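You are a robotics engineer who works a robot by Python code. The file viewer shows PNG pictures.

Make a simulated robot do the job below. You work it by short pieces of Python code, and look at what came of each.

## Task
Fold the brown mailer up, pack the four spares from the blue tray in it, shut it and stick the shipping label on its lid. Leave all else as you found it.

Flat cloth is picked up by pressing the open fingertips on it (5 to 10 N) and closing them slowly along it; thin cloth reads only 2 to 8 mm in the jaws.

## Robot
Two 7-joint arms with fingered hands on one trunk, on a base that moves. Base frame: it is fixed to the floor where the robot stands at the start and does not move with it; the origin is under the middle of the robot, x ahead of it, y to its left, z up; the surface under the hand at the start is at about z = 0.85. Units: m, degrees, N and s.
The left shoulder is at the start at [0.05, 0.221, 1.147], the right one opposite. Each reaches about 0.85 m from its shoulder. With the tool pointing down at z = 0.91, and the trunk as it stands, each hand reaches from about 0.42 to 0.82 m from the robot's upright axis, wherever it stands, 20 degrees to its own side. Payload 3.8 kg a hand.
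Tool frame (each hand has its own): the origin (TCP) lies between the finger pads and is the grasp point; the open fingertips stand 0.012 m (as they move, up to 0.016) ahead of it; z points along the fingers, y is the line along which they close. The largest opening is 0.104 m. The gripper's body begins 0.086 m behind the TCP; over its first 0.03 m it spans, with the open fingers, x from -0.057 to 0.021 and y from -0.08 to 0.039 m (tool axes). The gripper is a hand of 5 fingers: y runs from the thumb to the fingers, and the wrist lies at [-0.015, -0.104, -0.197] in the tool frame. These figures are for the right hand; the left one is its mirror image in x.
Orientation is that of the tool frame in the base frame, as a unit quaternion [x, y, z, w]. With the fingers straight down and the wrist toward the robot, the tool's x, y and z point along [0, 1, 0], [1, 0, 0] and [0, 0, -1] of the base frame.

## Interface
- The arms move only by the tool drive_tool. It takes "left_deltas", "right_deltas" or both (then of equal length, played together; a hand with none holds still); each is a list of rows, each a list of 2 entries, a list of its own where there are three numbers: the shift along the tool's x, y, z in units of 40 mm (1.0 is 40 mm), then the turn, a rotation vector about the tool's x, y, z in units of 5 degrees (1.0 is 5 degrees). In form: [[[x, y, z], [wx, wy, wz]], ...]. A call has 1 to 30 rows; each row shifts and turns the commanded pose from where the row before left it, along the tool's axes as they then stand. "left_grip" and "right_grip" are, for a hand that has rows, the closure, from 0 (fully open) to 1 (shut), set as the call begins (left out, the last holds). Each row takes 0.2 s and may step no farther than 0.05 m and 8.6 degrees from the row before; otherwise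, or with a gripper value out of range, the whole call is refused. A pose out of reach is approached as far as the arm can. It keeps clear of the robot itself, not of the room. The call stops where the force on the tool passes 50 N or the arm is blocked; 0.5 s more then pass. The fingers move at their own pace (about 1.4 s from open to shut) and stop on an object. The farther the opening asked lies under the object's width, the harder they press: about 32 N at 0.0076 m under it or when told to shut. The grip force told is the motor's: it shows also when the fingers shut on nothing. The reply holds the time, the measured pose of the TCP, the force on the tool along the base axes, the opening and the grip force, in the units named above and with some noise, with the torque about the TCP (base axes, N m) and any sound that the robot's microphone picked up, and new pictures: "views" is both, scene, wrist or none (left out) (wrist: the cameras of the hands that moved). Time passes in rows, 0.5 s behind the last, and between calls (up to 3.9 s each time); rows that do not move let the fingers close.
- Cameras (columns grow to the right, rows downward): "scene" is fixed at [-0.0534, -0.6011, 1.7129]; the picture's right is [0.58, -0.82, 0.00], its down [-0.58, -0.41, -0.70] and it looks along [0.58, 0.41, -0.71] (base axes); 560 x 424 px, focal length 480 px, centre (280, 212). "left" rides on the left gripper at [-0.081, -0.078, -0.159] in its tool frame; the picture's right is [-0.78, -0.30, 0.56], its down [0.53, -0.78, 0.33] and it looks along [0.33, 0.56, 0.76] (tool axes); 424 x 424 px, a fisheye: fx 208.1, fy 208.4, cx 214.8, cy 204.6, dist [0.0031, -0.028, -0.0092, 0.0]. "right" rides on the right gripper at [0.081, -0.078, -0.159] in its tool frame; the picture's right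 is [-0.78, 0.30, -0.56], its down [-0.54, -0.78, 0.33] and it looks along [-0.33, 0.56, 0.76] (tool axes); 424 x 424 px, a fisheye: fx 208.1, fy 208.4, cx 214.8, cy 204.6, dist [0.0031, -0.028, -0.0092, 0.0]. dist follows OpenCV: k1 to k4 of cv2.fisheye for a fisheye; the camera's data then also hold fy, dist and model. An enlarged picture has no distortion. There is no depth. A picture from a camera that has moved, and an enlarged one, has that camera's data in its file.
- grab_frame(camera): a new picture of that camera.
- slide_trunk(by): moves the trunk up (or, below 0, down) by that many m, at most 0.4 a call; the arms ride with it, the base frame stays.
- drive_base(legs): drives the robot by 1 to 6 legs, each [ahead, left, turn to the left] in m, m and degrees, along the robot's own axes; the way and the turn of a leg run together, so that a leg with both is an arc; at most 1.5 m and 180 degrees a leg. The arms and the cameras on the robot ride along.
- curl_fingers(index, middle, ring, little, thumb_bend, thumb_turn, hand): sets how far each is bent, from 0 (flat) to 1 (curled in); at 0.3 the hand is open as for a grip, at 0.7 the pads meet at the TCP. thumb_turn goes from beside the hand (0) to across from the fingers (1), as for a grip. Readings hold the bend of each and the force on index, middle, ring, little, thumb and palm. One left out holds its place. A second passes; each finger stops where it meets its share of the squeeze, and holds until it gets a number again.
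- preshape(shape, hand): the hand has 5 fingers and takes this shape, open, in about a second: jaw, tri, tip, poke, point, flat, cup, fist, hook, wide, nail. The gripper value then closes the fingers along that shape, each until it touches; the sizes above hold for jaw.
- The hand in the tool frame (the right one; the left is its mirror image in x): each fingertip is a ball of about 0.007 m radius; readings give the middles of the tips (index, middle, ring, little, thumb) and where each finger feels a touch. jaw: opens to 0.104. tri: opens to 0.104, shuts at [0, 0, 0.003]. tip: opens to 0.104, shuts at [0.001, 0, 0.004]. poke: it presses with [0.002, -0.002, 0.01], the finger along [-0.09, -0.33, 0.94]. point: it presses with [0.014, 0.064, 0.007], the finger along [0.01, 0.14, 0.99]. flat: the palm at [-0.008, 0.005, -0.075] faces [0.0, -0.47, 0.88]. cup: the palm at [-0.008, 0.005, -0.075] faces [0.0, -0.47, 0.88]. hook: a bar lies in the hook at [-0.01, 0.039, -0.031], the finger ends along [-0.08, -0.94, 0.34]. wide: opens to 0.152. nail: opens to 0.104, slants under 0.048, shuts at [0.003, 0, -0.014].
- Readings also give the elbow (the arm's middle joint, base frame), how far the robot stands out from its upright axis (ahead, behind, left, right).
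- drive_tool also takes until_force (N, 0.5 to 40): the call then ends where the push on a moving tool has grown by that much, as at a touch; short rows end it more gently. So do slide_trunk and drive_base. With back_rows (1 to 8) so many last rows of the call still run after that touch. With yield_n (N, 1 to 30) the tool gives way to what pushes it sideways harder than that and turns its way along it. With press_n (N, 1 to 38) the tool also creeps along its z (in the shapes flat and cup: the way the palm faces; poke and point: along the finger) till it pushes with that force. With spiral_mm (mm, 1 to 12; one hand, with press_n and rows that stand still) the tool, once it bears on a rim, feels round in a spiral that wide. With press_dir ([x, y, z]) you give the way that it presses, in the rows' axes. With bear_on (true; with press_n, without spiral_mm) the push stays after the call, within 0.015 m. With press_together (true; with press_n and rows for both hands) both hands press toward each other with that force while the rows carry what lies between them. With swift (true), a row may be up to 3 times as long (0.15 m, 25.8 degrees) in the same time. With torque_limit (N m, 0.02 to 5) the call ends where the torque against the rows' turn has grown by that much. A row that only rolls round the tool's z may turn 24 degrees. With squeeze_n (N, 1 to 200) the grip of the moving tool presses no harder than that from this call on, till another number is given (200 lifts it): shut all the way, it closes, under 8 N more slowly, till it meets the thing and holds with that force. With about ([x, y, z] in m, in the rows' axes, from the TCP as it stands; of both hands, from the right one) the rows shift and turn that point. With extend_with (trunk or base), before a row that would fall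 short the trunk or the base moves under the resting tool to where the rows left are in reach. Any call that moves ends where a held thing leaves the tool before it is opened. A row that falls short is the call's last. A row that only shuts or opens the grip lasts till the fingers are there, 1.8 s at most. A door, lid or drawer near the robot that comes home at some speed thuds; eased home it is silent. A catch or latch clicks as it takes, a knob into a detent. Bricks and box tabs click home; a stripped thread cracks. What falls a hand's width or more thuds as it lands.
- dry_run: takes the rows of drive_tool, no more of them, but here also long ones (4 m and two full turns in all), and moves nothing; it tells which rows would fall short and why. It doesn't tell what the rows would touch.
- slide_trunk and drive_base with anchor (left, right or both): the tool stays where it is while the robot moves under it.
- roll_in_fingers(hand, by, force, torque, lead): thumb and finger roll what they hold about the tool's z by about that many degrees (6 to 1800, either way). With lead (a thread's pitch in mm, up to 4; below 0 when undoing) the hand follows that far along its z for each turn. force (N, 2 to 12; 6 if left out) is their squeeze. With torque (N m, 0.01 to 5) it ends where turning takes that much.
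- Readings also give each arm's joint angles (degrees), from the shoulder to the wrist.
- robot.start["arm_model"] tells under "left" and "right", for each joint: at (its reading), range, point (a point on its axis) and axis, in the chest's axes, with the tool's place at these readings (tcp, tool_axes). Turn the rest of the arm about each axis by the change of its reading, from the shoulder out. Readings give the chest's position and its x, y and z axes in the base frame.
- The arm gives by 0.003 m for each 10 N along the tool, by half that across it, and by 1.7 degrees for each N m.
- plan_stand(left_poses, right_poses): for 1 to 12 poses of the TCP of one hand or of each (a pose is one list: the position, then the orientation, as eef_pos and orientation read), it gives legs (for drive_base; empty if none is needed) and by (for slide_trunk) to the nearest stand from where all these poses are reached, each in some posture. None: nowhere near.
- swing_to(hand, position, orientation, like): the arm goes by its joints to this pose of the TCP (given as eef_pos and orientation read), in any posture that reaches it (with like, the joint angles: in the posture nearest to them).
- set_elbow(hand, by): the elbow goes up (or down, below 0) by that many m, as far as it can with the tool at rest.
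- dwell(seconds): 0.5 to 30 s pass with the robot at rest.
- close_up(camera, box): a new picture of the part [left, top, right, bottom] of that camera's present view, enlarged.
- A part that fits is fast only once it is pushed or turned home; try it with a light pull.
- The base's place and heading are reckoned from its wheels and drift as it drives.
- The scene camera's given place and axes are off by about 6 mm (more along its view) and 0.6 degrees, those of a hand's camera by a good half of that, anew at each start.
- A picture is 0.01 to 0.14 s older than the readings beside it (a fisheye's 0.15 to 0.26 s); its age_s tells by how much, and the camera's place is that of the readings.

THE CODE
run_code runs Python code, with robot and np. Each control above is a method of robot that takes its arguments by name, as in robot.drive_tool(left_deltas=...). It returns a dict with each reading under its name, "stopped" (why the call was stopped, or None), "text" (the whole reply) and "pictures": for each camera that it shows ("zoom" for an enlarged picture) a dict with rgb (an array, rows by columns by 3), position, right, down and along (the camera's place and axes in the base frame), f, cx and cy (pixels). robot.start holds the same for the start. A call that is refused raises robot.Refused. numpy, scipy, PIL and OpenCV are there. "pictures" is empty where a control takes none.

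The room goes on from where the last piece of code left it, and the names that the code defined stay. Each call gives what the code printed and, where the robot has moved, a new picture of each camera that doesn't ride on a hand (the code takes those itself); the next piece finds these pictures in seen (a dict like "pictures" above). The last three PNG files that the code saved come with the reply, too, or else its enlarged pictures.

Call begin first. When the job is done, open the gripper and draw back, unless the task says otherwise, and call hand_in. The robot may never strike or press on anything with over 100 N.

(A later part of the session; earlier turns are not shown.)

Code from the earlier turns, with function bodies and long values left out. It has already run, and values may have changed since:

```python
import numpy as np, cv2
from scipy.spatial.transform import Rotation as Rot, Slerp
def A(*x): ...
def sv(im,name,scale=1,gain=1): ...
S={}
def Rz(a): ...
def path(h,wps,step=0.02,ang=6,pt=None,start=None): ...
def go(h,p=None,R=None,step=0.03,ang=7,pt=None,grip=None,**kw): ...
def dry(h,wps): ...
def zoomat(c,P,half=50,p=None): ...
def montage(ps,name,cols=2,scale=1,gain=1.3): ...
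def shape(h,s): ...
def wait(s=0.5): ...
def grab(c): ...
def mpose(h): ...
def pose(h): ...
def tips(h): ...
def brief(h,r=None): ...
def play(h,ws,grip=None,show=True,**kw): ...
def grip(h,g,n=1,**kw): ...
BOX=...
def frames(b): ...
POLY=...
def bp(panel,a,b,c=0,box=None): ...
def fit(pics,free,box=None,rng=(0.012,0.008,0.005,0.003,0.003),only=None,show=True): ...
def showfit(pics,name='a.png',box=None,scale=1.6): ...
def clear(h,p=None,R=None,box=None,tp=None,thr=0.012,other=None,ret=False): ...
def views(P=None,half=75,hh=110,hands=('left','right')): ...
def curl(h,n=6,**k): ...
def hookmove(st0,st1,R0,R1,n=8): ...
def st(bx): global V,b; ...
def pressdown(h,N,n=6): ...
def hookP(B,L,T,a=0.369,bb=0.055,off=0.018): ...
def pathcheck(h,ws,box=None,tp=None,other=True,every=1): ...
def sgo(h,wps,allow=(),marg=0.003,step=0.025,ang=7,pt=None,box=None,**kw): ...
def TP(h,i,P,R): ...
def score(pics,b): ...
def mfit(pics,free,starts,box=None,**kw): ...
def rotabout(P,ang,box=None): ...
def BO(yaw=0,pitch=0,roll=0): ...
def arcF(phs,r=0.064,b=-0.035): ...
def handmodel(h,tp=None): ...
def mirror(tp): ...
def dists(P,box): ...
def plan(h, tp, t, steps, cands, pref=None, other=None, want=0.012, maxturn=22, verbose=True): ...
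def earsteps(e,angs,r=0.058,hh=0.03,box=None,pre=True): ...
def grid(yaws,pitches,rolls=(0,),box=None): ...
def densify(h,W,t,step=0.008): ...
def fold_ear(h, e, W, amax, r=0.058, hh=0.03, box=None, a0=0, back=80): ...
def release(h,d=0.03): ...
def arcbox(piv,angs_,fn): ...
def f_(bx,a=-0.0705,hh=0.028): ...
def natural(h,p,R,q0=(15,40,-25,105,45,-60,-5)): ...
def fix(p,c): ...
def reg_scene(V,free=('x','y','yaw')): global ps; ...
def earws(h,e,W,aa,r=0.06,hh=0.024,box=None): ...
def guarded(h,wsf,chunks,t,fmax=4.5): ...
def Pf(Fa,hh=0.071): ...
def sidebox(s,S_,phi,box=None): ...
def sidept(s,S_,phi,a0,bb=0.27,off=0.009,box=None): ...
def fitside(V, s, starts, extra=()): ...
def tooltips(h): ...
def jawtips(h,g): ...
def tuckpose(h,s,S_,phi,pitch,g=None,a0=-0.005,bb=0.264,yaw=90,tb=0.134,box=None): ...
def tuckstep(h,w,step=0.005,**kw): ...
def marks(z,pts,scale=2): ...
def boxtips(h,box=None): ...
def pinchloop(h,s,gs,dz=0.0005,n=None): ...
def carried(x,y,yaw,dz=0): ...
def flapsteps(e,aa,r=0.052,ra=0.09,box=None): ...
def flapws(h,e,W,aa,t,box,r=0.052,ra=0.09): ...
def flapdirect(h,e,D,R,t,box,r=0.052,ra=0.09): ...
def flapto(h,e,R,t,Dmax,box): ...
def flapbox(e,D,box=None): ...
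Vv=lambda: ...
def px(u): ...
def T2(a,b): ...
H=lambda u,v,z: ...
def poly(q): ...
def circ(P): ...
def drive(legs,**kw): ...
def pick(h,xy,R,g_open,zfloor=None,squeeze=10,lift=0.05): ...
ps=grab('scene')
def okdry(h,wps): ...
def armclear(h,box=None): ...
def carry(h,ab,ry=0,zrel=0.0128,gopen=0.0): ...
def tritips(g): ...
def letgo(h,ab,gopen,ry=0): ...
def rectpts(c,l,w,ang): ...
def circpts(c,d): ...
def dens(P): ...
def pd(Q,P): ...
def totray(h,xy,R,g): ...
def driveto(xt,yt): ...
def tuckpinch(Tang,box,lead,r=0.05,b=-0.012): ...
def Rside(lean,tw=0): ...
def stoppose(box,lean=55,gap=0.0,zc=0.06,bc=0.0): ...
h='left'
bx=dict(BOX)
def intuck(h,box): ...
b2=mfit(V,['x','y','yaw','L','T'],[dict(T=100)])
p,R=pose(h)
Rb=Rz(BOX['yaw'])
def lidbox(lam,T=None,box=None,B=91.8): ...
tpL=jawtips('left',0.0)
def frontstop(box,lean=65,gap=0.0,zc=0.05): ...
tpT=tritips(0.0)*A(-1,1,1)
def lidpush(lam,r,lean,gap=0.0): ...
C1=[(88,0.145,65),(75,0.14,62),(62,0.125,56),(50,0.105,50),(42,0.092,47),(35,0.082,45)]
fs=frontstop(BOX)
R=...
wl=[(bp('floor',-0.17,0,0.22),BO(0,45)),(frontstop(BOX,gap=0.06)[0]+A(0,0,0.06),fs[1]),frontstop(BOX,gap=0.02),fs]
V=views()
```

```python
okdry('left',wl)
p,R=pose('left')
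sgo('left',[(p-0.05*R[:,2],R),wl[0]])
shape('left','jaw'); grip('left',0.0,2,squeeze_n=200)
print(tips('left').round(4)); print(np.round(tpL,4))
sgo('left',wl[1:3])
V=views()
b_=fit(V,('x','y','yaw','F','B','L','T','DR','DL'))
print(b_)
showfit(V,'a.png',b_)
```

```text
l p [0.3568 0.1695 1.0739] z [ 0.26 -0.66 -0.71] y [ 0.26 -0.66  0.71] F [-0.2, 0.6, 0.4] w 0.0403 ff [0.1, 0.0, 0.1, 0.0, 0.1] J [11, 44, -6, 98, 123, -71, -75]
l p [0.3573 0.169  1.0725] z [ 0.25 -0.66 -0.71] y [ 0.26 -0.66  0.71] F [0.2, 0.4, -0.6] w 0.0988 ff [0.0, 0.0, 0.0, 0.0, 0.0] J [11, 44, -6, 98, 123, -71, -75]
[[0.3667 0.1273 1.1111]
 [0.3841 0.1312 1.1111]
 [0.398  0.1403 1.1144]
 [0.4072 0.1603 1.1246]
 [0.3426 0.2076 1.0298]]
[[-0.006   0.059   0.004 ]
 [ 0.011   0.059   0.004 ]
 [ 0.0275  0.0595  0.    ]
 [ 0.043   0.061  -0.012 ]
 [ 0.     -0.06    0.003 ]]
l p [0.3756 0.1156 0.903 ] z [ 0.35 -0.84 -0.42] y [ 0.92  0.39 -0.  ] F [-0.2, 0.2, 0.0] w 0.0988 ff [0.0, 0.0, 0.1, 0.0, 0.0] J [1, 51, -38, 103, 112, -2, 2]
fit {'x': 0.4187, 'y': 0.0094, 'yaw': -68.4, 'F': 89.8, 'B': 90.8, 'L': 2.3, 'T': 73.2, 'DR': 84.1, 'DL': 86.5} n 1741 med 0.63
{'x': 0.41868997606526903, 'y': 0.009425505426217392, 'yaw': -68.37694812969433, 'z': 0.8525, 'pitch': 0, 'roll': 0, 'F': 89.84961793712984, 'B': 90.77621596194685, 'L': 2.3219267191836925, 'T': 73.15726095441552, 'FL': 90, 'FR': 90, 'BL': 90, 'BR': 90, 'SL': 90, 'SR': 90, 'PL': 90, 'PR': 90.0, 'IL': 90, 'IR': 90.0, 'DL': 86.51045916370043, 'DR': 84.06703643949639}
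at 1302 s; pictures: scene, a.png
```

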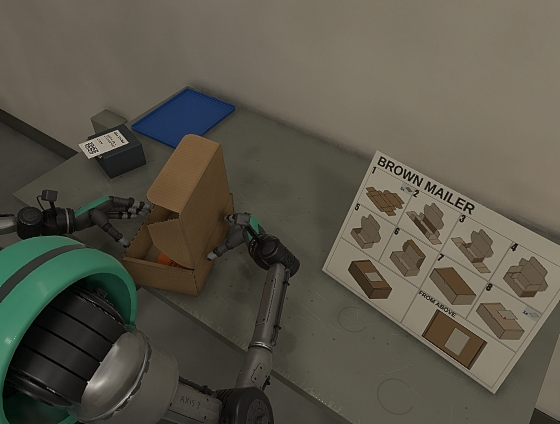

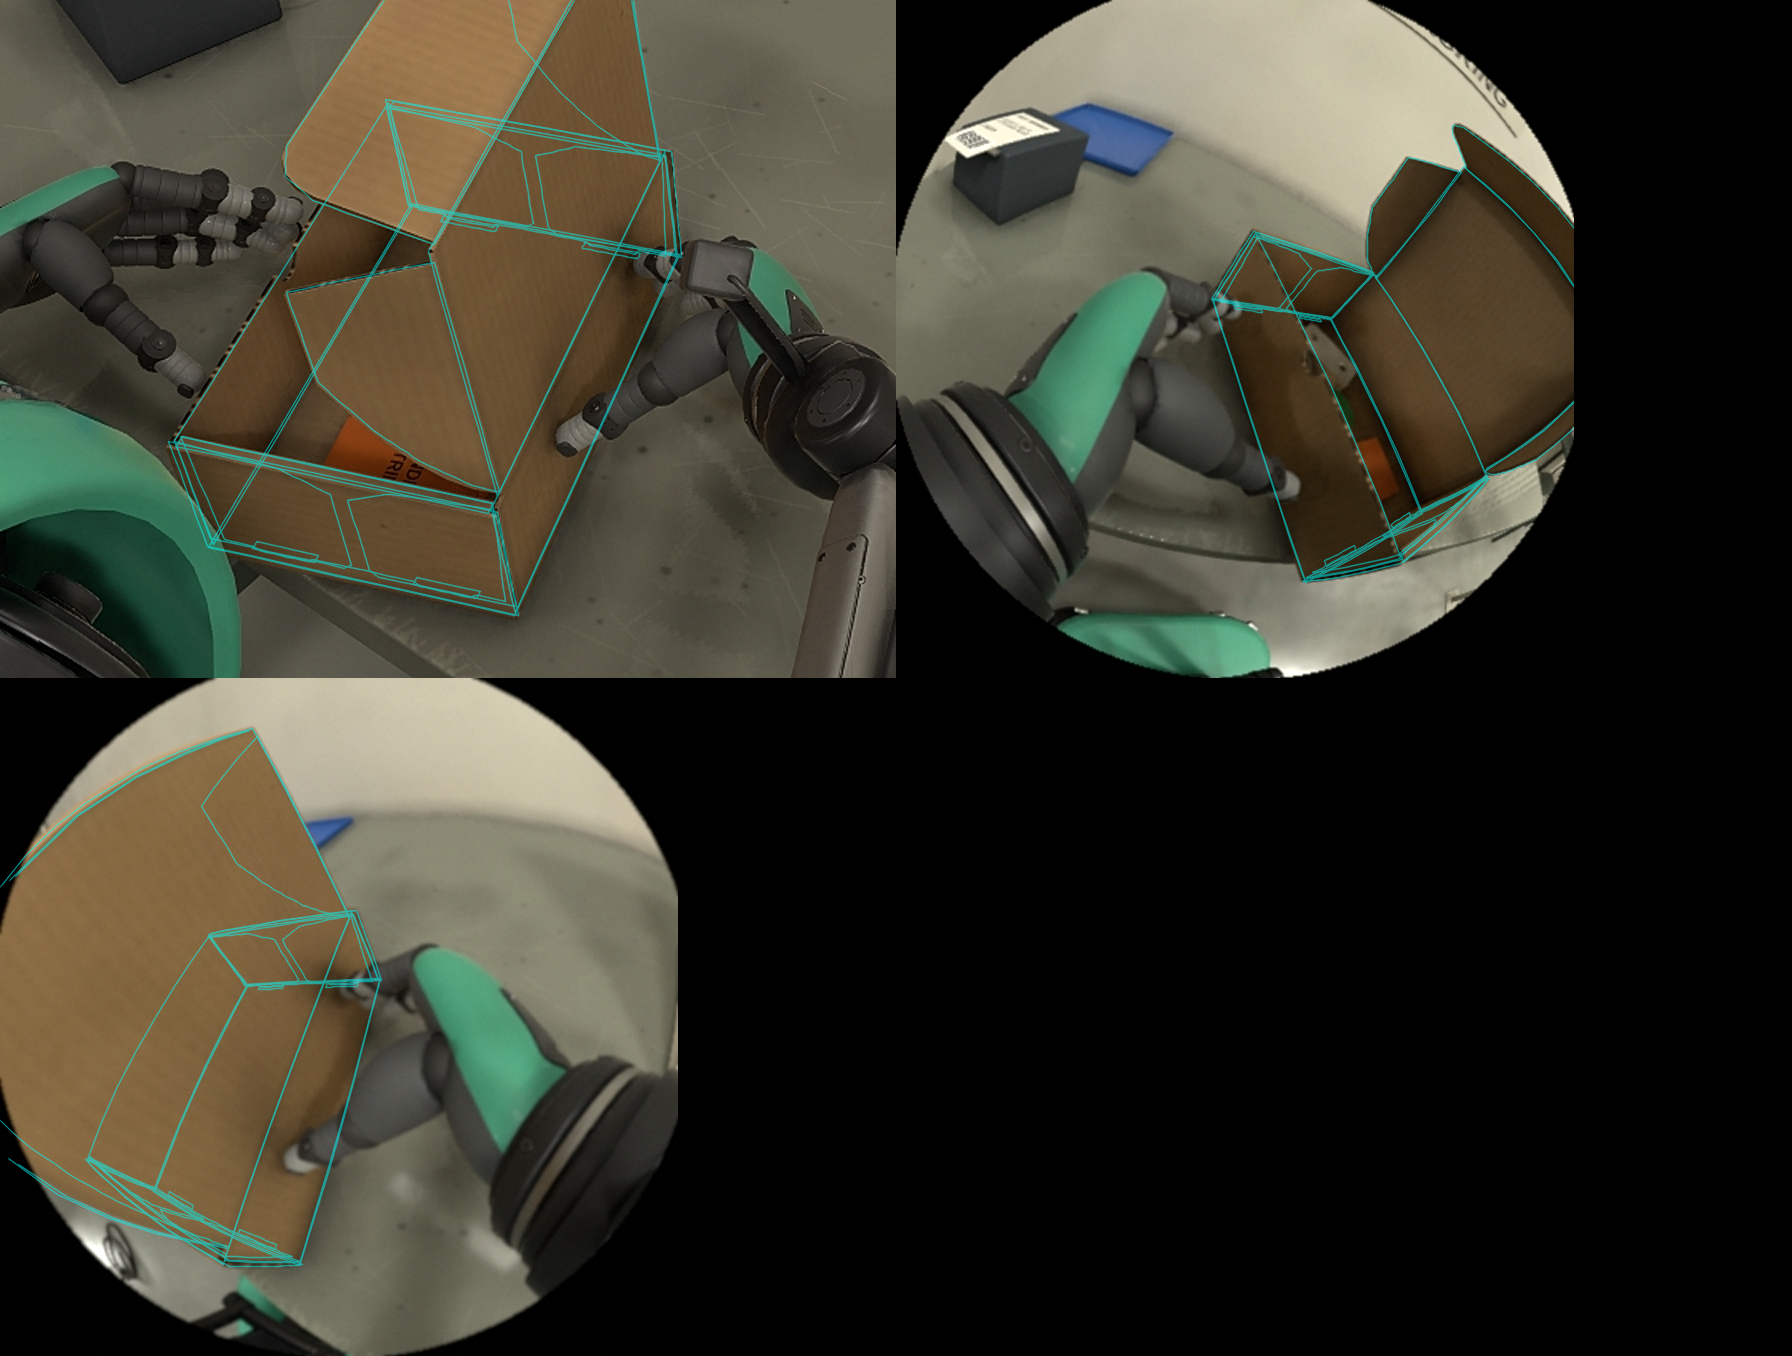

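```python
BOX.update({k:b_[k] for k in ('x','y','yaw','T','DL','DR')}); BOX['F']=89.0; Rb=Rz(BOX['yaw'])
fs=frontstop(BOX,gap=0.0005)
go('left',*fs,step=0.006,until_force=2.0)
p,R=pose('right')
w0=(p+Rb@A(0.04,0,0.01),R)
w1=lidpush(88,0.145,65,gap=0.03)[:2]
okdry('right',[w0,w1])
sgo('right',[w0],allow=('B',))
shape('right','tri'); grip('right',0.0,2,squeeze_n=200)
p,R=mpose('right'); print(((tips('right')-p)@R).round(4)); print(np.round(tpT,4))
sgo('right',[w1])
for c in C1:
    P,R,bx,d=lidpush(*c); print(c,P.round(3),d,clear('right',P,R,bx,tpT,other=(*fs,tpL)),'||',clear('left',*fs,bx,tpL))
V=views(); showfit(V,'a.png')
```

```text
l p [0.3842 0.097  0.9036] z [ 0.35 -0.84 -0.42] y [ 0.92  0.39 -0.  ] F [-0.8, 0.6, 0.2] w 0.0988 ff [0.0, 0.1, 0.1, 0.1, 0.7] J [11, 53, -50, 102, 115, 5, 3]
r p [ 0.4689 -0.1156  0.9216] z [-0.27  0.77 -0.58] y [ 0.94  0.33 -0.  ] F [-0.4, 1.3, -0.7] w 0.1026 ff [0.0, 0.0, 0.0, 0.0, 0.0] J [14, 30, -17, 84, 86, -51, 1]
r p [ 0.4689 -0.1155  0.9216] z [-0.27  0.77 -0.58] y [ 0.94  0.33 -0.01] F [0.3, -0.2, 0.6] w 0.1036 ff [0.0, 0.0, 0.1, 0.0, 0.0] J [14, 30, -17, 84, 86, -51, 1]
[[ 0.0082  0.0578  0.0025]
 [-0.0083  0.0594  0.0043]
 [-0.0249 -0.0067 -0.0555]
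 [-0.0357 -0.0073 -0.0616]
 [ 0.0007 -0.0598  0.0018]]
[[ 0.009   0.0585  0.0045]
 [-0.009   0.0585  0.0042]
 [-0.0248 -0.007  -0.0549]
 [-0.0365 -0.0091 -0.0611]
 [-0.     -0.06    0.0025]]
r p [ 0.4613 -0.0983  1.08  ] z [-0.29  0.86 -0.43] y [0.95 0.32 0.  ] F [0.4, 0.6, 0.2] w 0.1036 ff [0.0, 0.0, 0.0, 0.0, 0.0] J [17, 36, -13, 102, 89, -55, 24]
(88, 0.145, 65) [ 0.45  -0.07   1.077] [-0.005   0.0023 -0.005 ] L:th3 0,idx3 0,mid3 7 | T:idx3 2,th3 8 || table:lit3 12 | F:th3 0,idx3 0,mid3 8
(75, 0.14, 62) [ 0.439 -0.041  1.07 ] [-0.0044 -0.0001 -0.0045] L:th3 -1,idx3 0,mid3 4 | T:idx3 5,th3 12 || table:lit3 12 | F:th3 0,idx3 0,mid3 8
(62, 0.125, 56) [ 0.43  -0.018  1.048] [-0.004  -0.0018 -0.004 ] L:th3 0,idx3 0,mid3 2 || table:lit3 12 | F:th3 0,idx3 0,mid3 8
(50, 0.105, 50) [ 0.426 -0.009  1.02 ] [-0.0035 -0.0032 -0.0035] L:th3 0,idx3 0,mid3 0 || table:lit3 12 | F:th3 0,idx3 0,mid3 8
(42, 0.092, 47) [ 0.425 -0.007  1.002] [-0.0025 -0.0037 -0.0037] L:th3 0,mid3 0,idx3 1 || table:lit3 12 | F:th3 0,idx3 0,mid3 8
(35, 0.082, 45) [ 0.425 -0.007  0.989] [-0.0013 -0.0041 -0.0041] L:th3 0,mid3 0,idx3 3 || table:lit3 12 | F:th3 0,idx3 0,mid3 8
at 1309 s; pictures: scene, a.png
```

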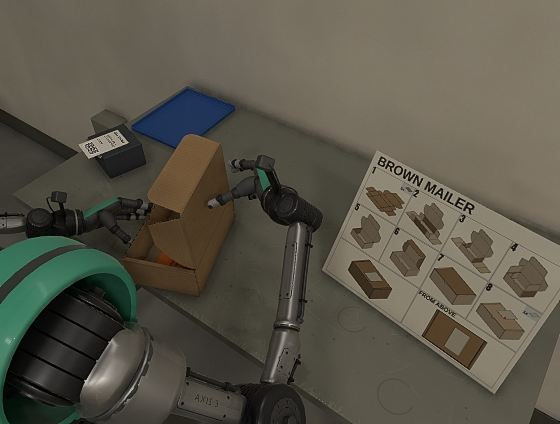

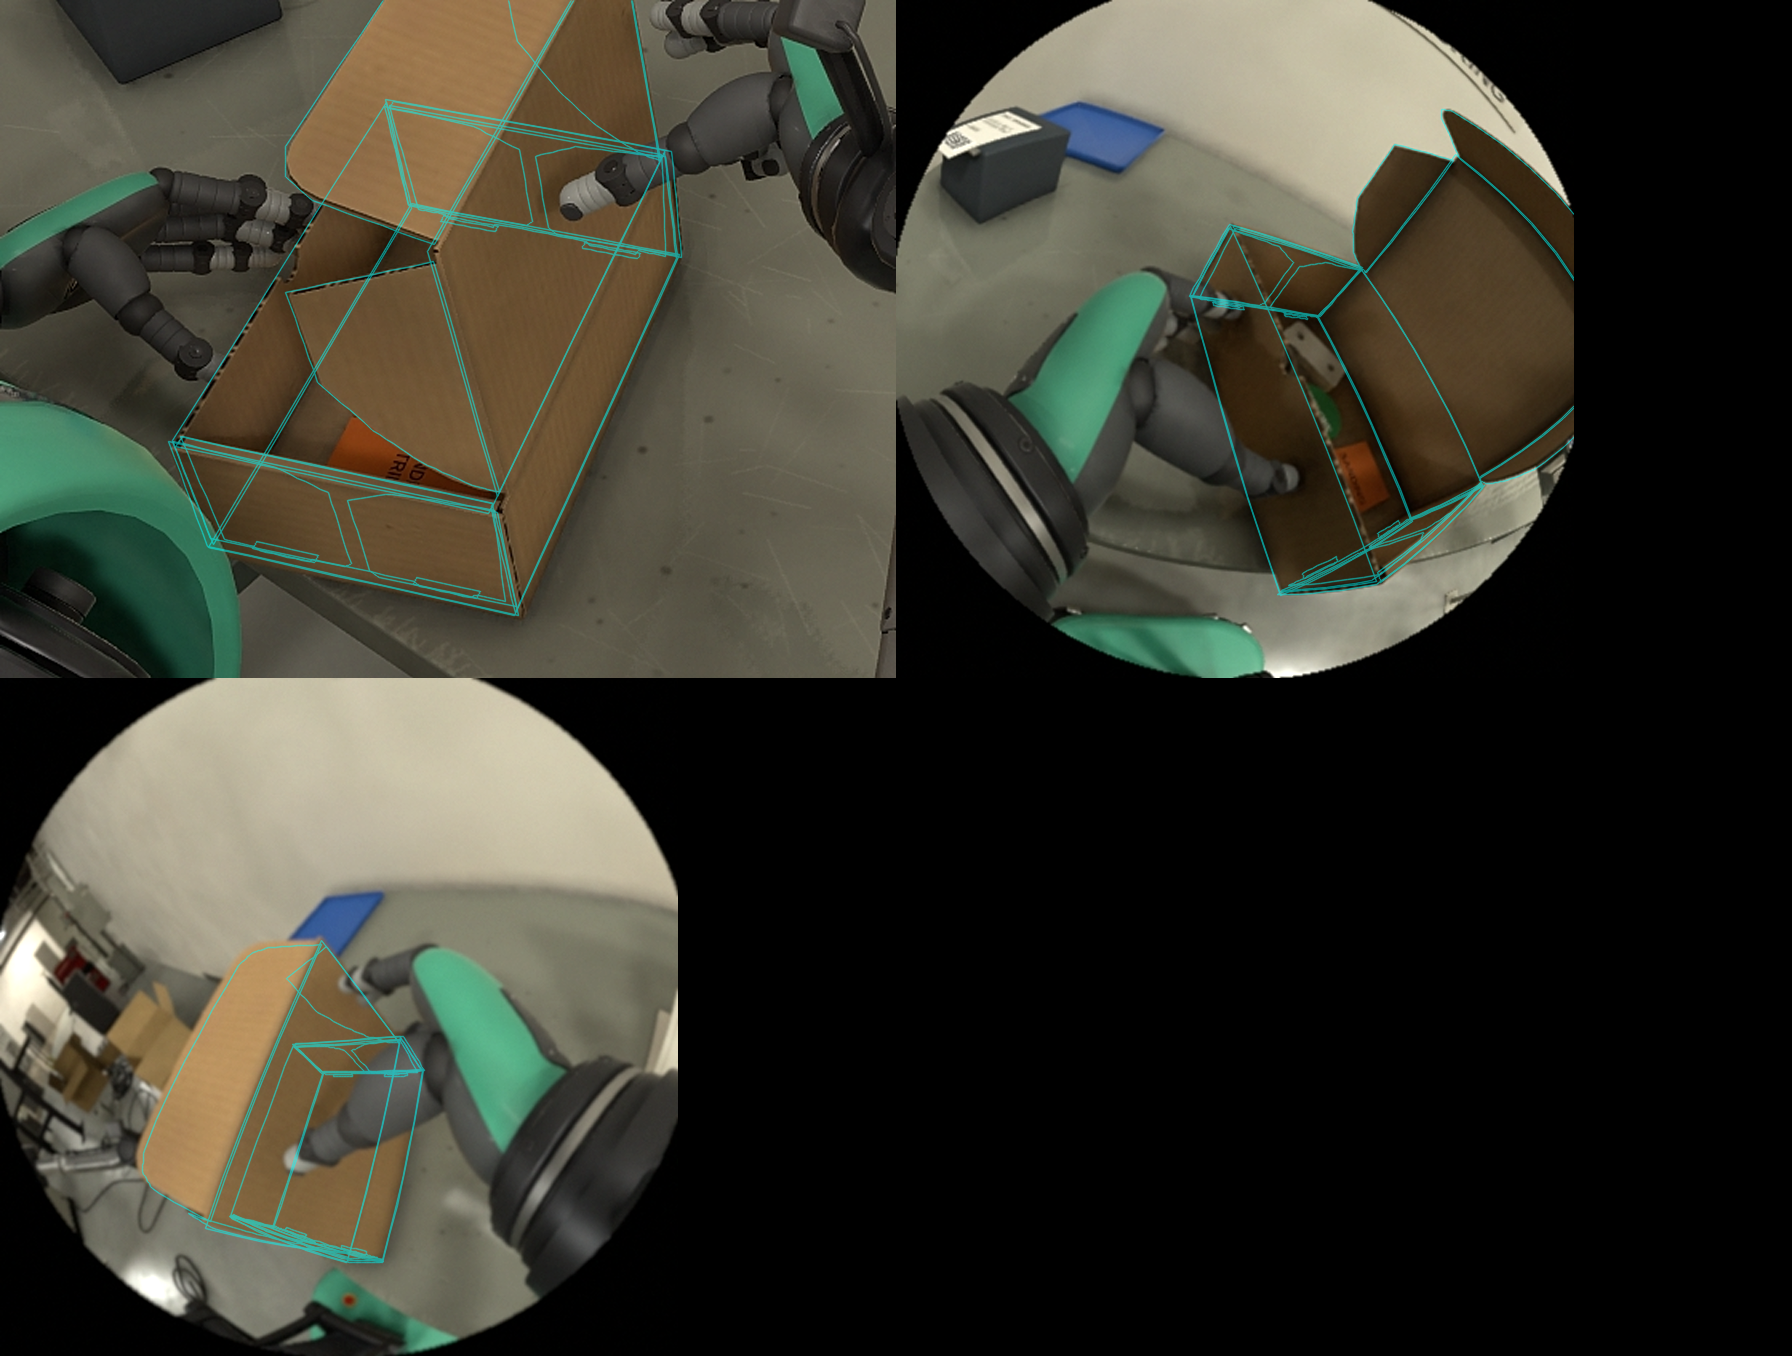

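```python
b_=fit(V,('x','y','yaw','B','L','T','DR','DL'))
BOX.update({k:b_[k] for k in ('x','y','yaw')}); Rb=Rz(BOX['yaw'])
def lidstate(V,lam,free=('x','y','yaw','B','L','T','DR','DL')):
    bx=lidbox(lam); bx['DL']=BOX['DL']; bx['DR']=BOX['DR']
    b=fit(V,free,bx); print('lam',round(180-b['B']-b['L'],1)); return b
okdry('right',[lidpush(*c)[:2] for c in C1])
go('right',*lidpush(*C1[0])[:2],step=0.008,until_force=5)
go('right',*lidpush(81,0.142,63)[:2],step=0.006,until_force=5)
go('right',*lidpush(*C1[1])[:2],step=0.006,until_force=5)
brief('left')
V=views(); b_=lidstate(V,75); showfit(V,'a.png',b_)
```

```text
fit {'x': 0.4197, 'y': 0.0078, 'yaw': -67.6, 'B': 91.1, 'L': 2.3, 'T': 68.6, 'DR': 83.7, 'DL': 89.5} n 1729 med 0.72
r p [ 0.4523 -0.0715  1.0759] z [-0.31  0.85 -0.42] y [ 0.94  0.34 -0.  ] F [0.3, -0.5, -0.1] w 0.1036 ff [0.0, 0.0, 0.0, 0.0, 0.0] J [18, 34, -16, 103, 86, -54, 26]
r p [ 0.4455 -0.0533  1.0748] z [-0.3   0.84 -0.45] y [0.94 0.34 0.01] F [-0.1, -1.2, 0.7] w 0.1037 ff [0.1, 0.0, 0.1, 0.0, 0.5] J [19, 33, -19, 105, 82, -52, 29]
r p [ 0.4397 -0.0435  1.072 ] z [-0.3   0.83 -0.47] y [0.94 0.35 0.01] F [0.1, -0.7, 0.3] w 0.0993 ff [0.8, 0.1, 0.1, 0.0, 0.2] J [19, 33, -20, 106, 79, -52, 30]
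l p [0.3841 0.0967 0.9036] z [ 0.35 -0.84 -0.42] y [ 0.92  0.39 -0.  ] F [-0.8, 1.0, -0.2] w 0.0939 ff [0.1, 0.0, 0.1, 0.1, 0.6] J [11, 53, -50, 102, 116, 5, 3]
fit {'x': 0.4196, 'y': 0.0074, 'yaw': -67.6, 'B': 91.3, 'L': 13.9, 'T': 72.1, 'DR': 83.7, 'DL': 89.6} n 1599 med 0.6
lam 74.8
at 1316 s; pictures: scene, a.png
```

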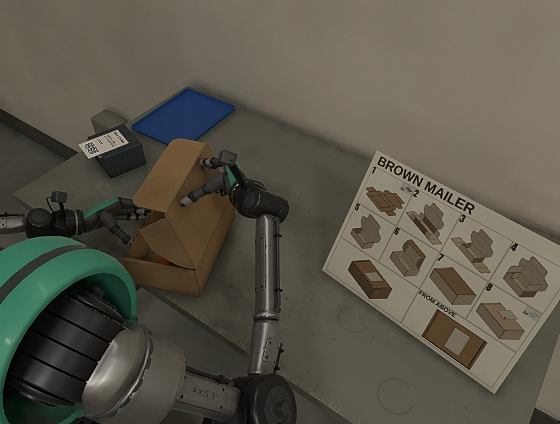

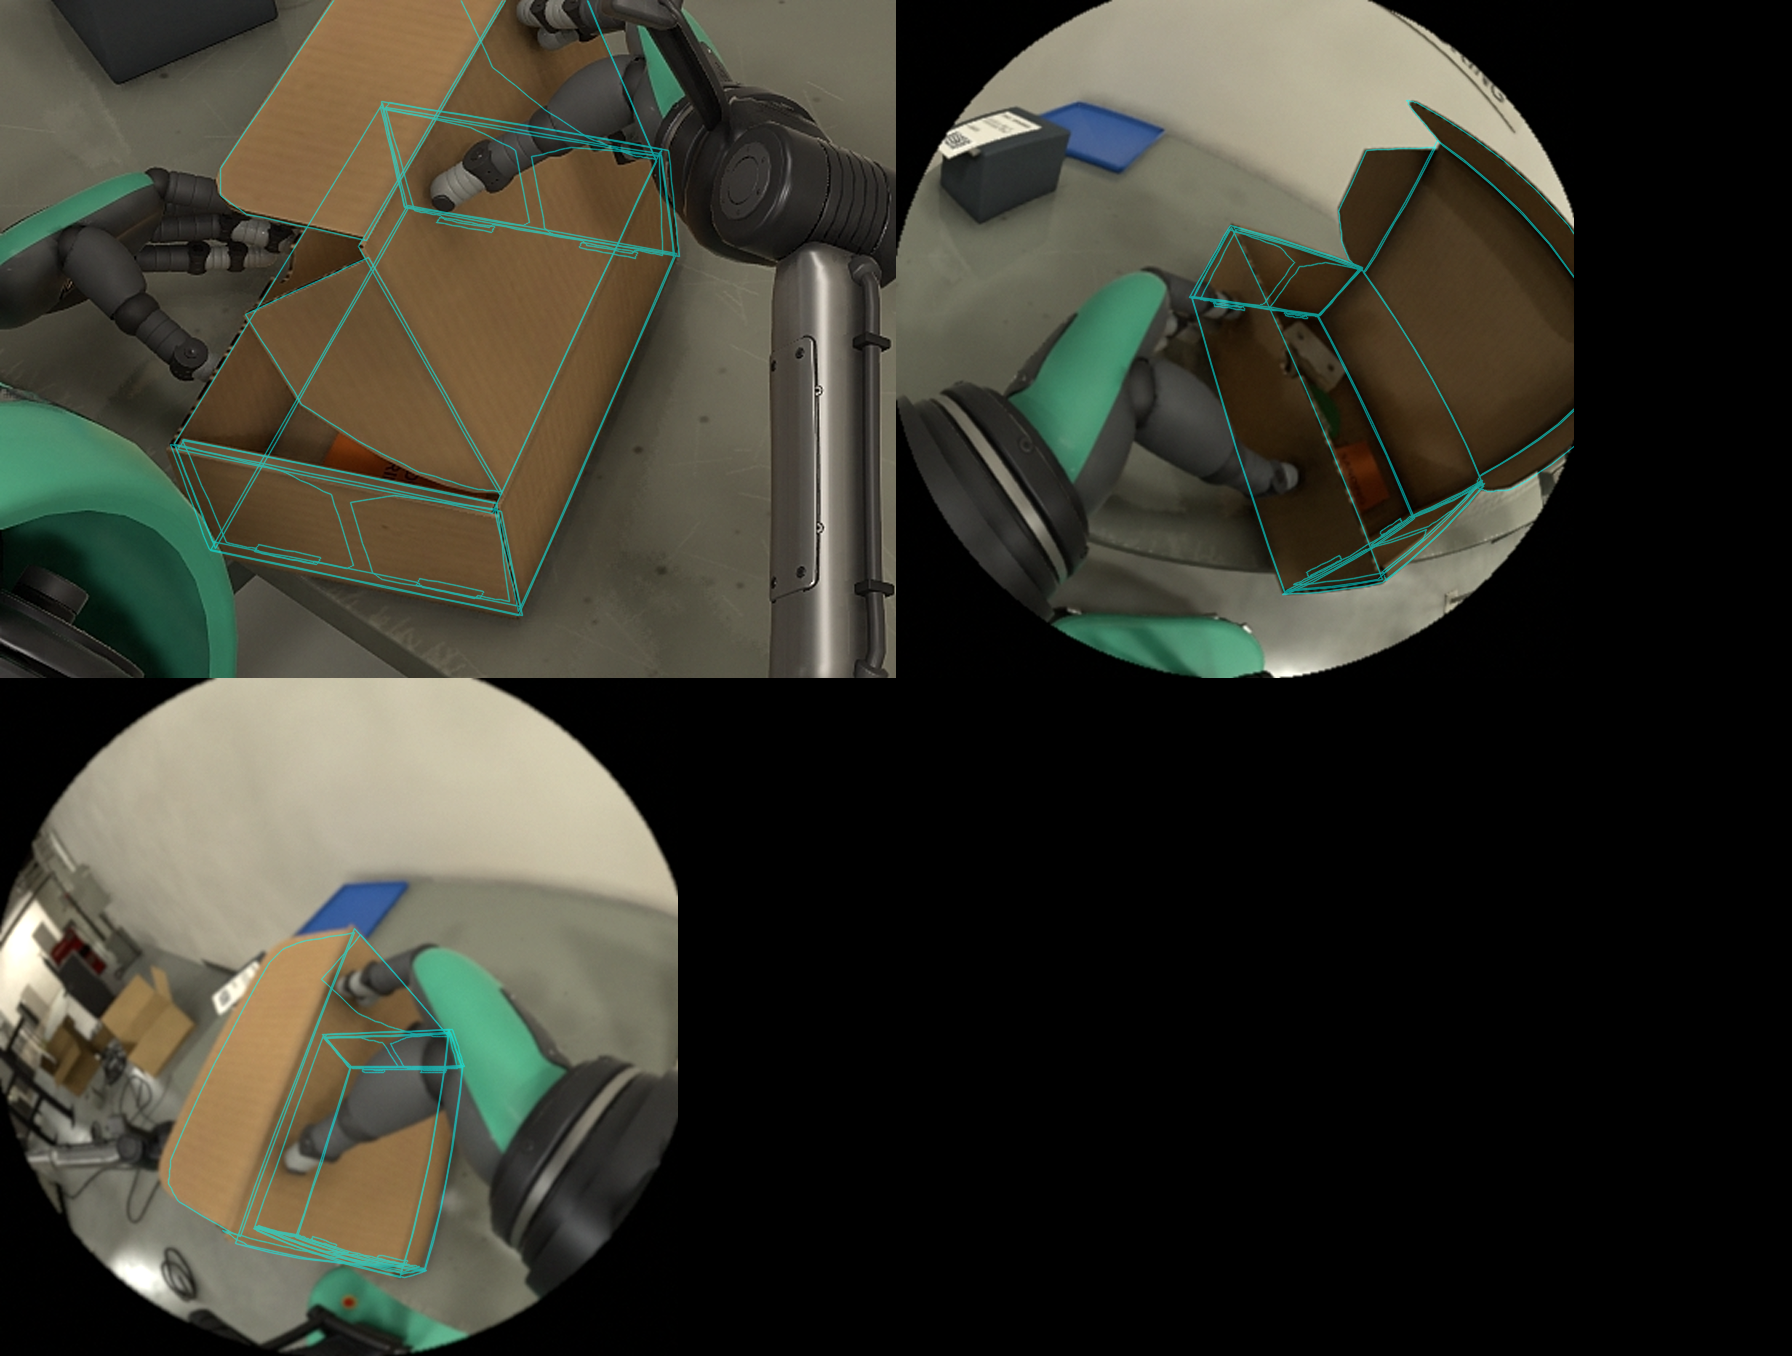

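```python
for n,pl in POLY:
    if n in('DR','T','F'): print(n,np.round(pl,4).tolist())
pl=[A(*q) for n,q_ in POLY if n=='DR' for q in q_]
for lam in (75,70,66,62,58,54,50,45):
    bx=lidbox(lam); bx['DR']=83.7
    f=frames(bx); Ti=np.linalg.inv(f['floor'])
    out=[]
    for q in pl:
        P=bp('DR',q[0],q[1],-0.002,bx); l=Ti[:3,:3]@P+Ti[:3,3]; out.append((round(l[1]*1000,1),round(l[2]*1000,1)))
    print(lam,out)
```

```text
F [[-0.161, -0.1225], [-0.0805, -0.1225], [-0.0805, 0.1225], [-0.161, 0.1225]]
T [[0.319, -0.11], [0.372, -0.11], [0.387, -0.103], [0.394, -0.088], [0.394, 0.088], [0.387, 0.103], [0.372, 0.11], [0.319, 0.11]]
DR [[0.163, -0.115], [0.166, -0.127], [0.18, -0.149], [0.2, -0.167], [0.23, -0.1855], [0.287, -0.1855], [0.312, -0.115]]
75 [(np.float64(-116.0), np.float64(81.4)), (np.float64(-117.3), np.float64(81.2)), (np.float64(-119.7), np.float64(89.1)), (np.float64(-121.7), np.float64(103.8)), (np.float64(-123.7), np.float64(128.0)), (np.float64(-123.7), np.float64(183.1)), (np.float64(-116.0), np.float64(225.3))]
70 [(np.float64(-116.0), np.float64(81.4)), (np.float64(-117.3), np.float64(80.1)), (np.float64(-119.7), np.float64(85.8)), (np.float64(-121.7), np.float64(98.5)), (np.float64(-123.7), np.float64(120.4)), (np.float64(-123.7), np.float64(173.9)), (np.float64(-116.0), np.float64(221.4))]
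66 [(np.float64(-116.0), np.float64(81.3)), (np.float64(-117.3), np.float64(79.2)), (np.float64(-119.7), np.float64(83.1)), (np.float64(-121.7), np.float64(94.1)), (np.float64(-123.7), np.float64(114.0)), (np.float64(-123.7), np.float64(166.1)), (np.float64(-116.0), np.float64(217.5))]
62 [(np.float64(-116.0), np.float64(81.3)), (np.float64(-117.3), np.float64(78.3)), (np.float64(-119.7), np.float64(80.4)), (np.float64(-121.7), np.float64(89.7)), (np.float64(-123.7), np.float64(107.5)), (np.float64(-123.7), np.float64(157.9)), (np.float64(-116.0), np.float64(212.8))]
58 [(np.float64(-116.0), np.float64(81.2)), (np.float64(-117.3), np.float64(77.4)), (np.float64(-119.7), np.float64(77.7)), (np.float64(-121.7), np.float64(85.2)), (np.float64(-123.7), np.float64(100.9)), (np.float64(-123.7), np.float64(149.2)), (np.float64(-116.0), np.float64(207.6))]
54 [(np.float64(-116.0), np.float64(81.1)), (np.float64(-117.3), np.float64(76.6)), (np.float64(-119.7), np.float64(75.0)), (np.float64(-121.7), np.float64(80.7)), (np.float64(-123.7), np.float64(94.2)), (np.float64(-123.7), np.float64(140.3)), (np.float64(-116.0), np.float64(201.7))]
50 [(np.float64(-116.0), np.float64(81.1)), (np.float64(-117.3), np.float64(75.7)), (np.float64(-119.7), np.float64(72.4)), (np.float64(-121.7), np.float64(76.2)), (np.float64(-123.7), np.float64(87.3)), (np.float64(-123.7), np.float64(131.0)), (np.float64(-116.0), np.float64(195.2))]
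45 [(np.float64(-116.0), np.float64(81.0)), (np.float64(-117.3), np.float64(74.6)), (np.float64(-119.7), np.float64(69.1)), (np.float64(-121.7), np.float64(70.6)), (np.float64(-123.7), np.float64(78.8)), (np.float64(-123.7), np.float64(119.1)), (np.float64(-116.0), np.float64(186.3))]
at 1316 s; pictures: none, as the robot has not moved
```

```python
C1a=np.array(C1,float)
def c1(lam): return (lam,np.interp(lam,C1a[::-1,0],C1a[::-1,1]),np.interp(lam,C1a[::-1,0],C1a[::-1,2]))
for lam in (70,66,62,58):
    r=go('right',*lidpush(*c1(lam))[:2],step=0.005,until_force=4)
    if r['stopped']: print(r['stopped']); break
brief('left')
V=views(); b_=lidstate(V,lam); showfit(V,'a.png',b_)
z=zoomat('scene',bp('floor',0.04,-0.12,0.08),35,ps); z2=zoomat('left',bp('floor',0.04,0.12,0.08),35); z3=zoomat('left',bp('floor',0.04,-0.12,0.08),35)
montage([z,z2,z3],'b.png',cols=3,gain=1.8)
```

```text
r p [ 0.4358 -0.0308  1.0626] z [-0.3   0.81 -0.5 ] y [0.94 0.35 0.01] F [-0.8, -1.0, 1.0] w 0.1015 ff [0.1, 0.3, 0.1, 0.0, 0.9] J [20, 32, -22, 106, 75, -51, 31]
r p [ 0.4333 -0.0253  1.0554] z [-0.3   0.79 -0.53] y [0.93 0.36 0.01] F [1.1, -1.6, 1.6] w 0.0961 ff [0.0, 1.7, 0.1, 0.0, 0.3] J [20, 32, -24, 106, 72, -52, 33]
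r p [ 0.4308 -0.0204  1.0488] z [-0.29  0.78 -0.56] y [0.93 0.35 0.01] F [0.5, -1.1, 1.1] w 0.1013 ff [0.1, 1.8, 0.1, 0.0, 0.4] J [20, 32, -25, 107, 70, -51, 34]
r p [ 0.4295 -0.0165  1.038 ] z [-0.29  0.76 -0.59] y [0.93 0.37 0.01] F [0.1, -1.6, 1.6] w 0.1017 ff [0.0, 2.4, 0.0, 0.0, 0.0] J [21, 31, -27, 106, 68, -51, 33]
l p [0.384  0.097  0.9037] z [ 0.36 -0.83 -0.42] y [0.92 0.39 0.  ] F [-1.4, 1.5, -0.9] w 0.0931 ff [0.0, 0.0, 0.0, 0.0, 1.7] J [11, 53, -51, 102, 116, 5, 3]
fit {'x': 0.4192, 'y': 0.0081, 'yaw': -67.9, 'B': 90.1, 'L': 33.4, 'T': 70.5, 'DR': 86.8, 'DL': 90.9} n 1532 med 0.67
lam 56.5
at 1326 s; pictures: scene, a.png, b.png
```

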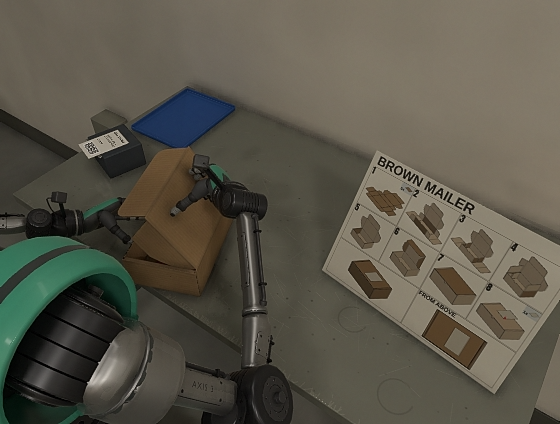

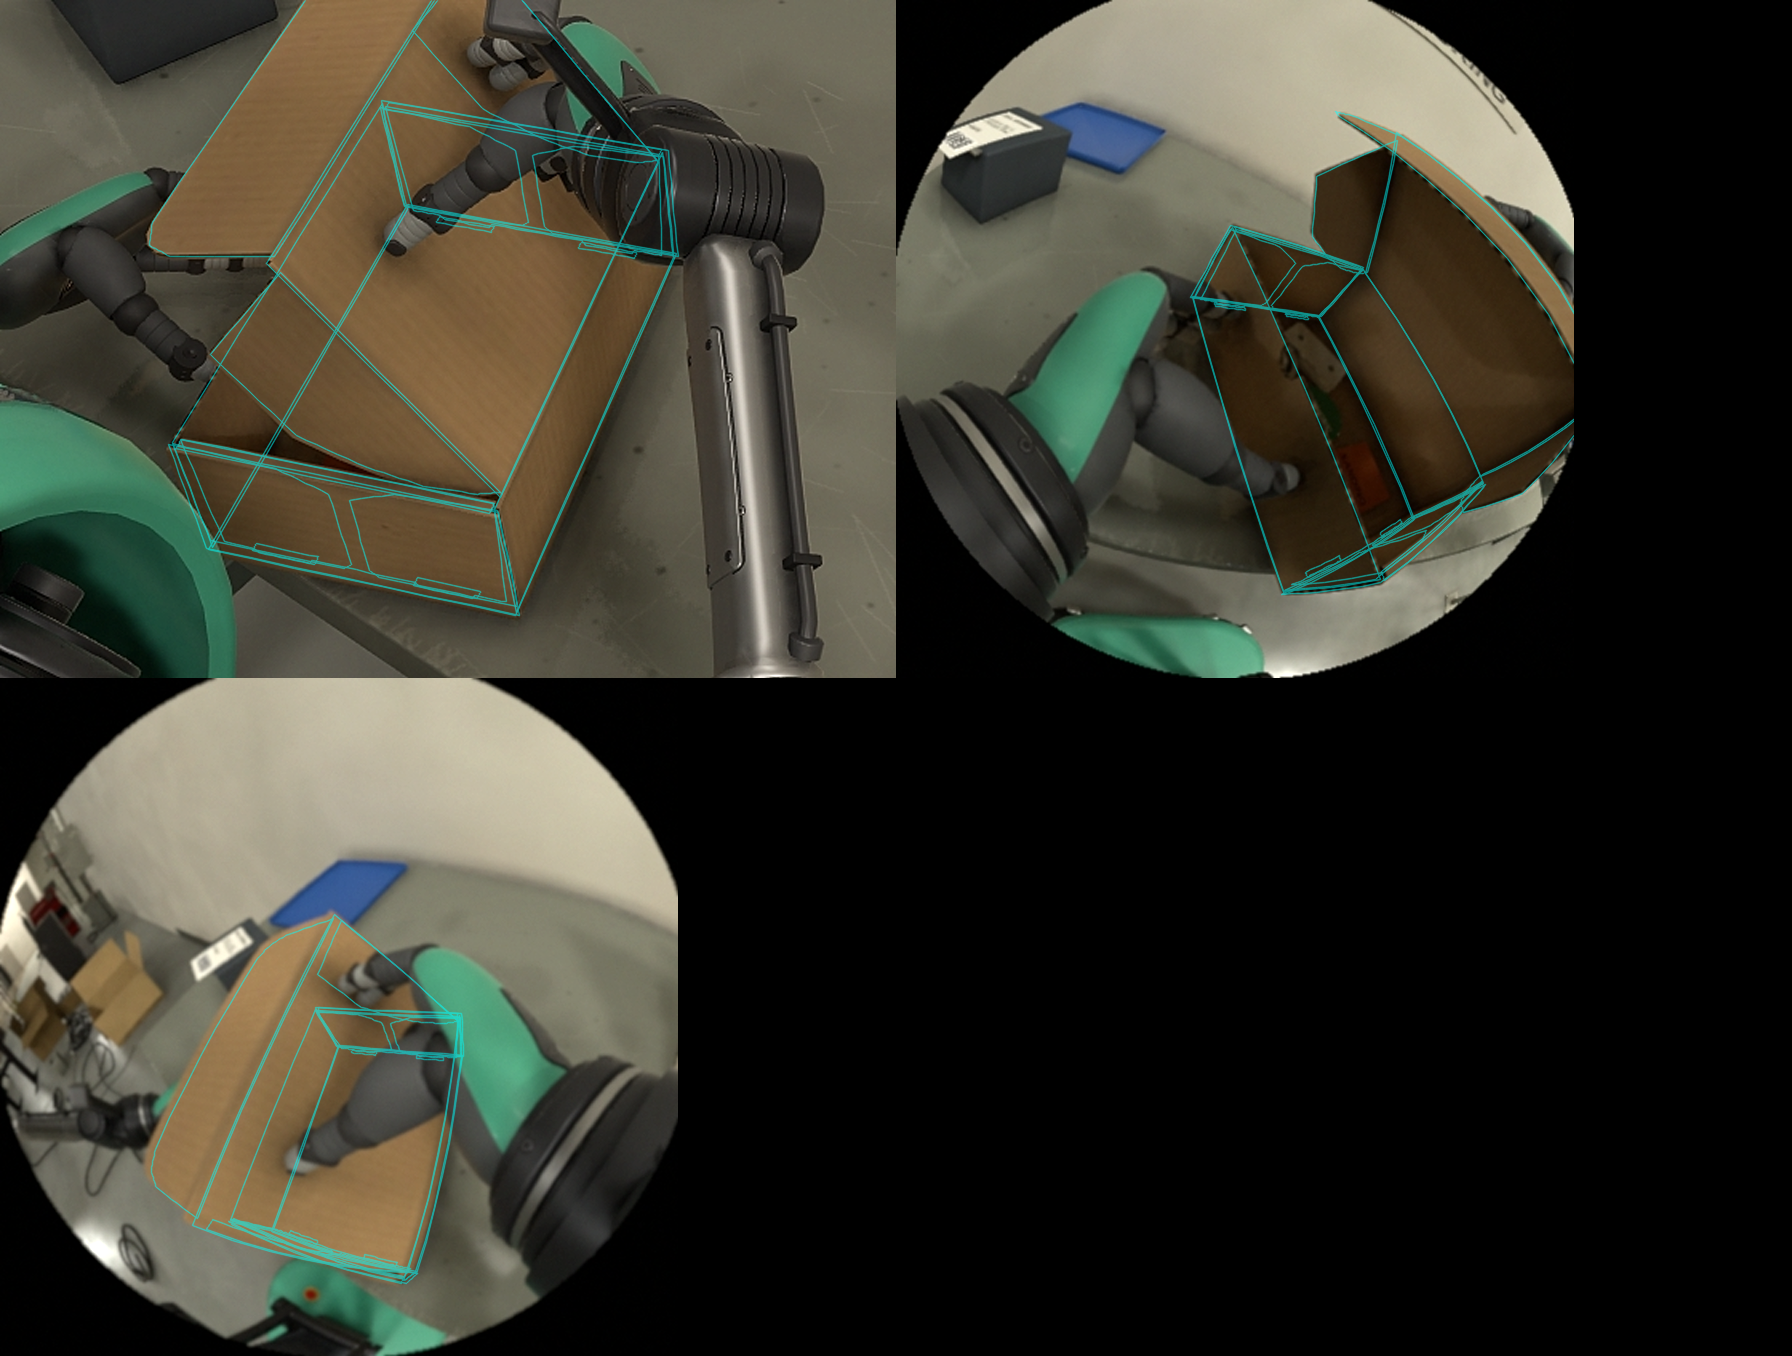

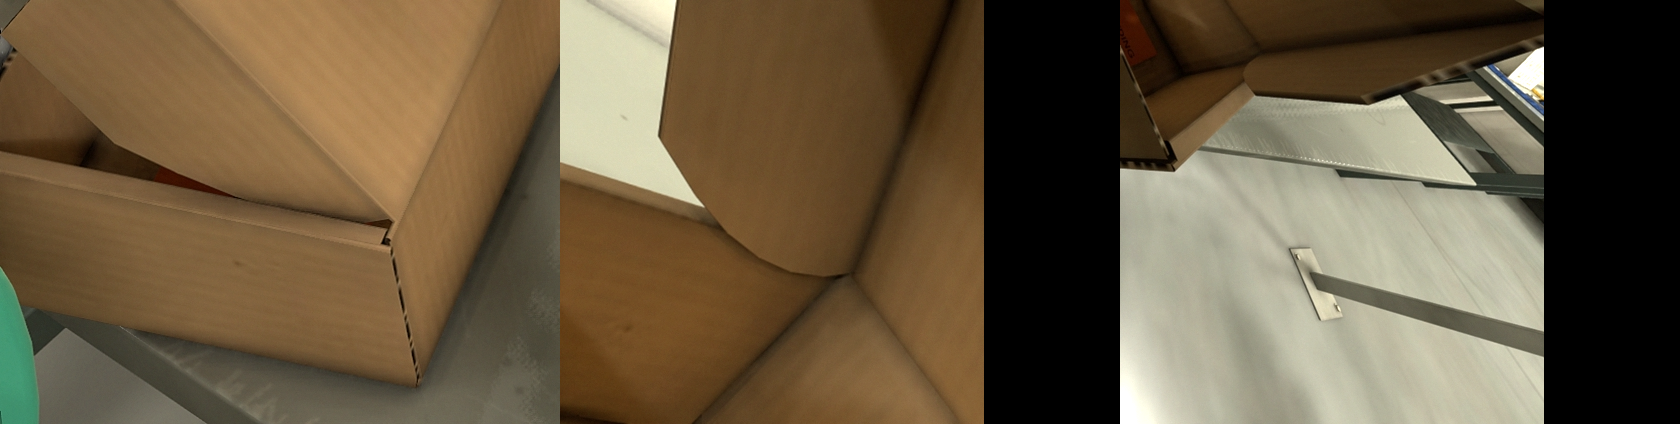

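```python
for lam in (54,50,46,42):
    r=go('right',*lidpush(*c1(lam))[:2],step=0.005,until_force=4)
    if r['stopped']: print(r['stopped']); break
brief('left')
V=views(); b_=lidstate(V,lam-1,free=('x','y','yaw','B','L','T','DR','DL')); showfit(V,'a.png',b_)
z=zoomat('scene',bp('floor',0.0,-0.12,0.08),35,ps); z2=zoomat('left',bp('floor',0.0,0.12,0.08),45); z3=zoomat('left',bp('floor',0.0,-0.10,0.07),45)
montage([z,z2,z3],'b.png',cols=3,gain=1.8)
```

```text
r p [ 0.427  -0.0119  1.0297] z [-0.28  0.74 -0.62] y [0.93 0.37 0.01] F [0.5, -0.2, 0.9] w 0.1017 ff [0.0, 1.3, 0.0, 0.0, 0.1] J [21, 31, -28, 106, 65, -52, 34]
r p [ 0.4262 -0.0118  1.021 ] z [-0.28  0.71 -0.64] y [0.93 0.37 0.01] F [0.6, -1.1, 2.6] w 0.101 ff [0.1, 2.6, 0.0, 0.0, 0.0] J [21, 31, -29, 106, 63, -52, 34]
r p [ 0.4256 -0.0094  1.0102] z [-0.27  0.7  -0.66] y [0.93 0.37 0.01] F [-1.0, -1.2, 3.6] w 0.1013 ff [0.1, 3.0, 0.0, 0.0, 0.0] J [21, 31, -30, 106, 61, -51, 34]
r p [ 0.4258 -0.0084  1.0032] z [-0.26  0.68 -0.68] y [0.93 0.37 0.02] F [0.8, -1.2, 2.7] w 0.1014 ff [0.1, 3.2, 0.1, 0.0, 0.0] J [21, 30, -31, 106, 59, -51, 35]
l p [0.3841 0.0966 0.9035] z [ 0.36 -0.83 -0.42] y [ 0.92  0.4  -0.  ] F [-0.1, -0.5, 0.5] w 0.1036 ff [0.0, 0.1, 0.0, 0.1, 0.0] J [12, 53, -51, 102, 116, 6, 3]
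fit {'x': 0.4195, 'y': 0.0081, 'yaw': -67.4, 'B': 91.1, 'L': 47.3, 'T': 71.3, 'DR': 89.9, 'DL': 91.4} n 1326 med 0.62
lam 41.6
at 1332 s; pictures: scene, a.png, b.png
```

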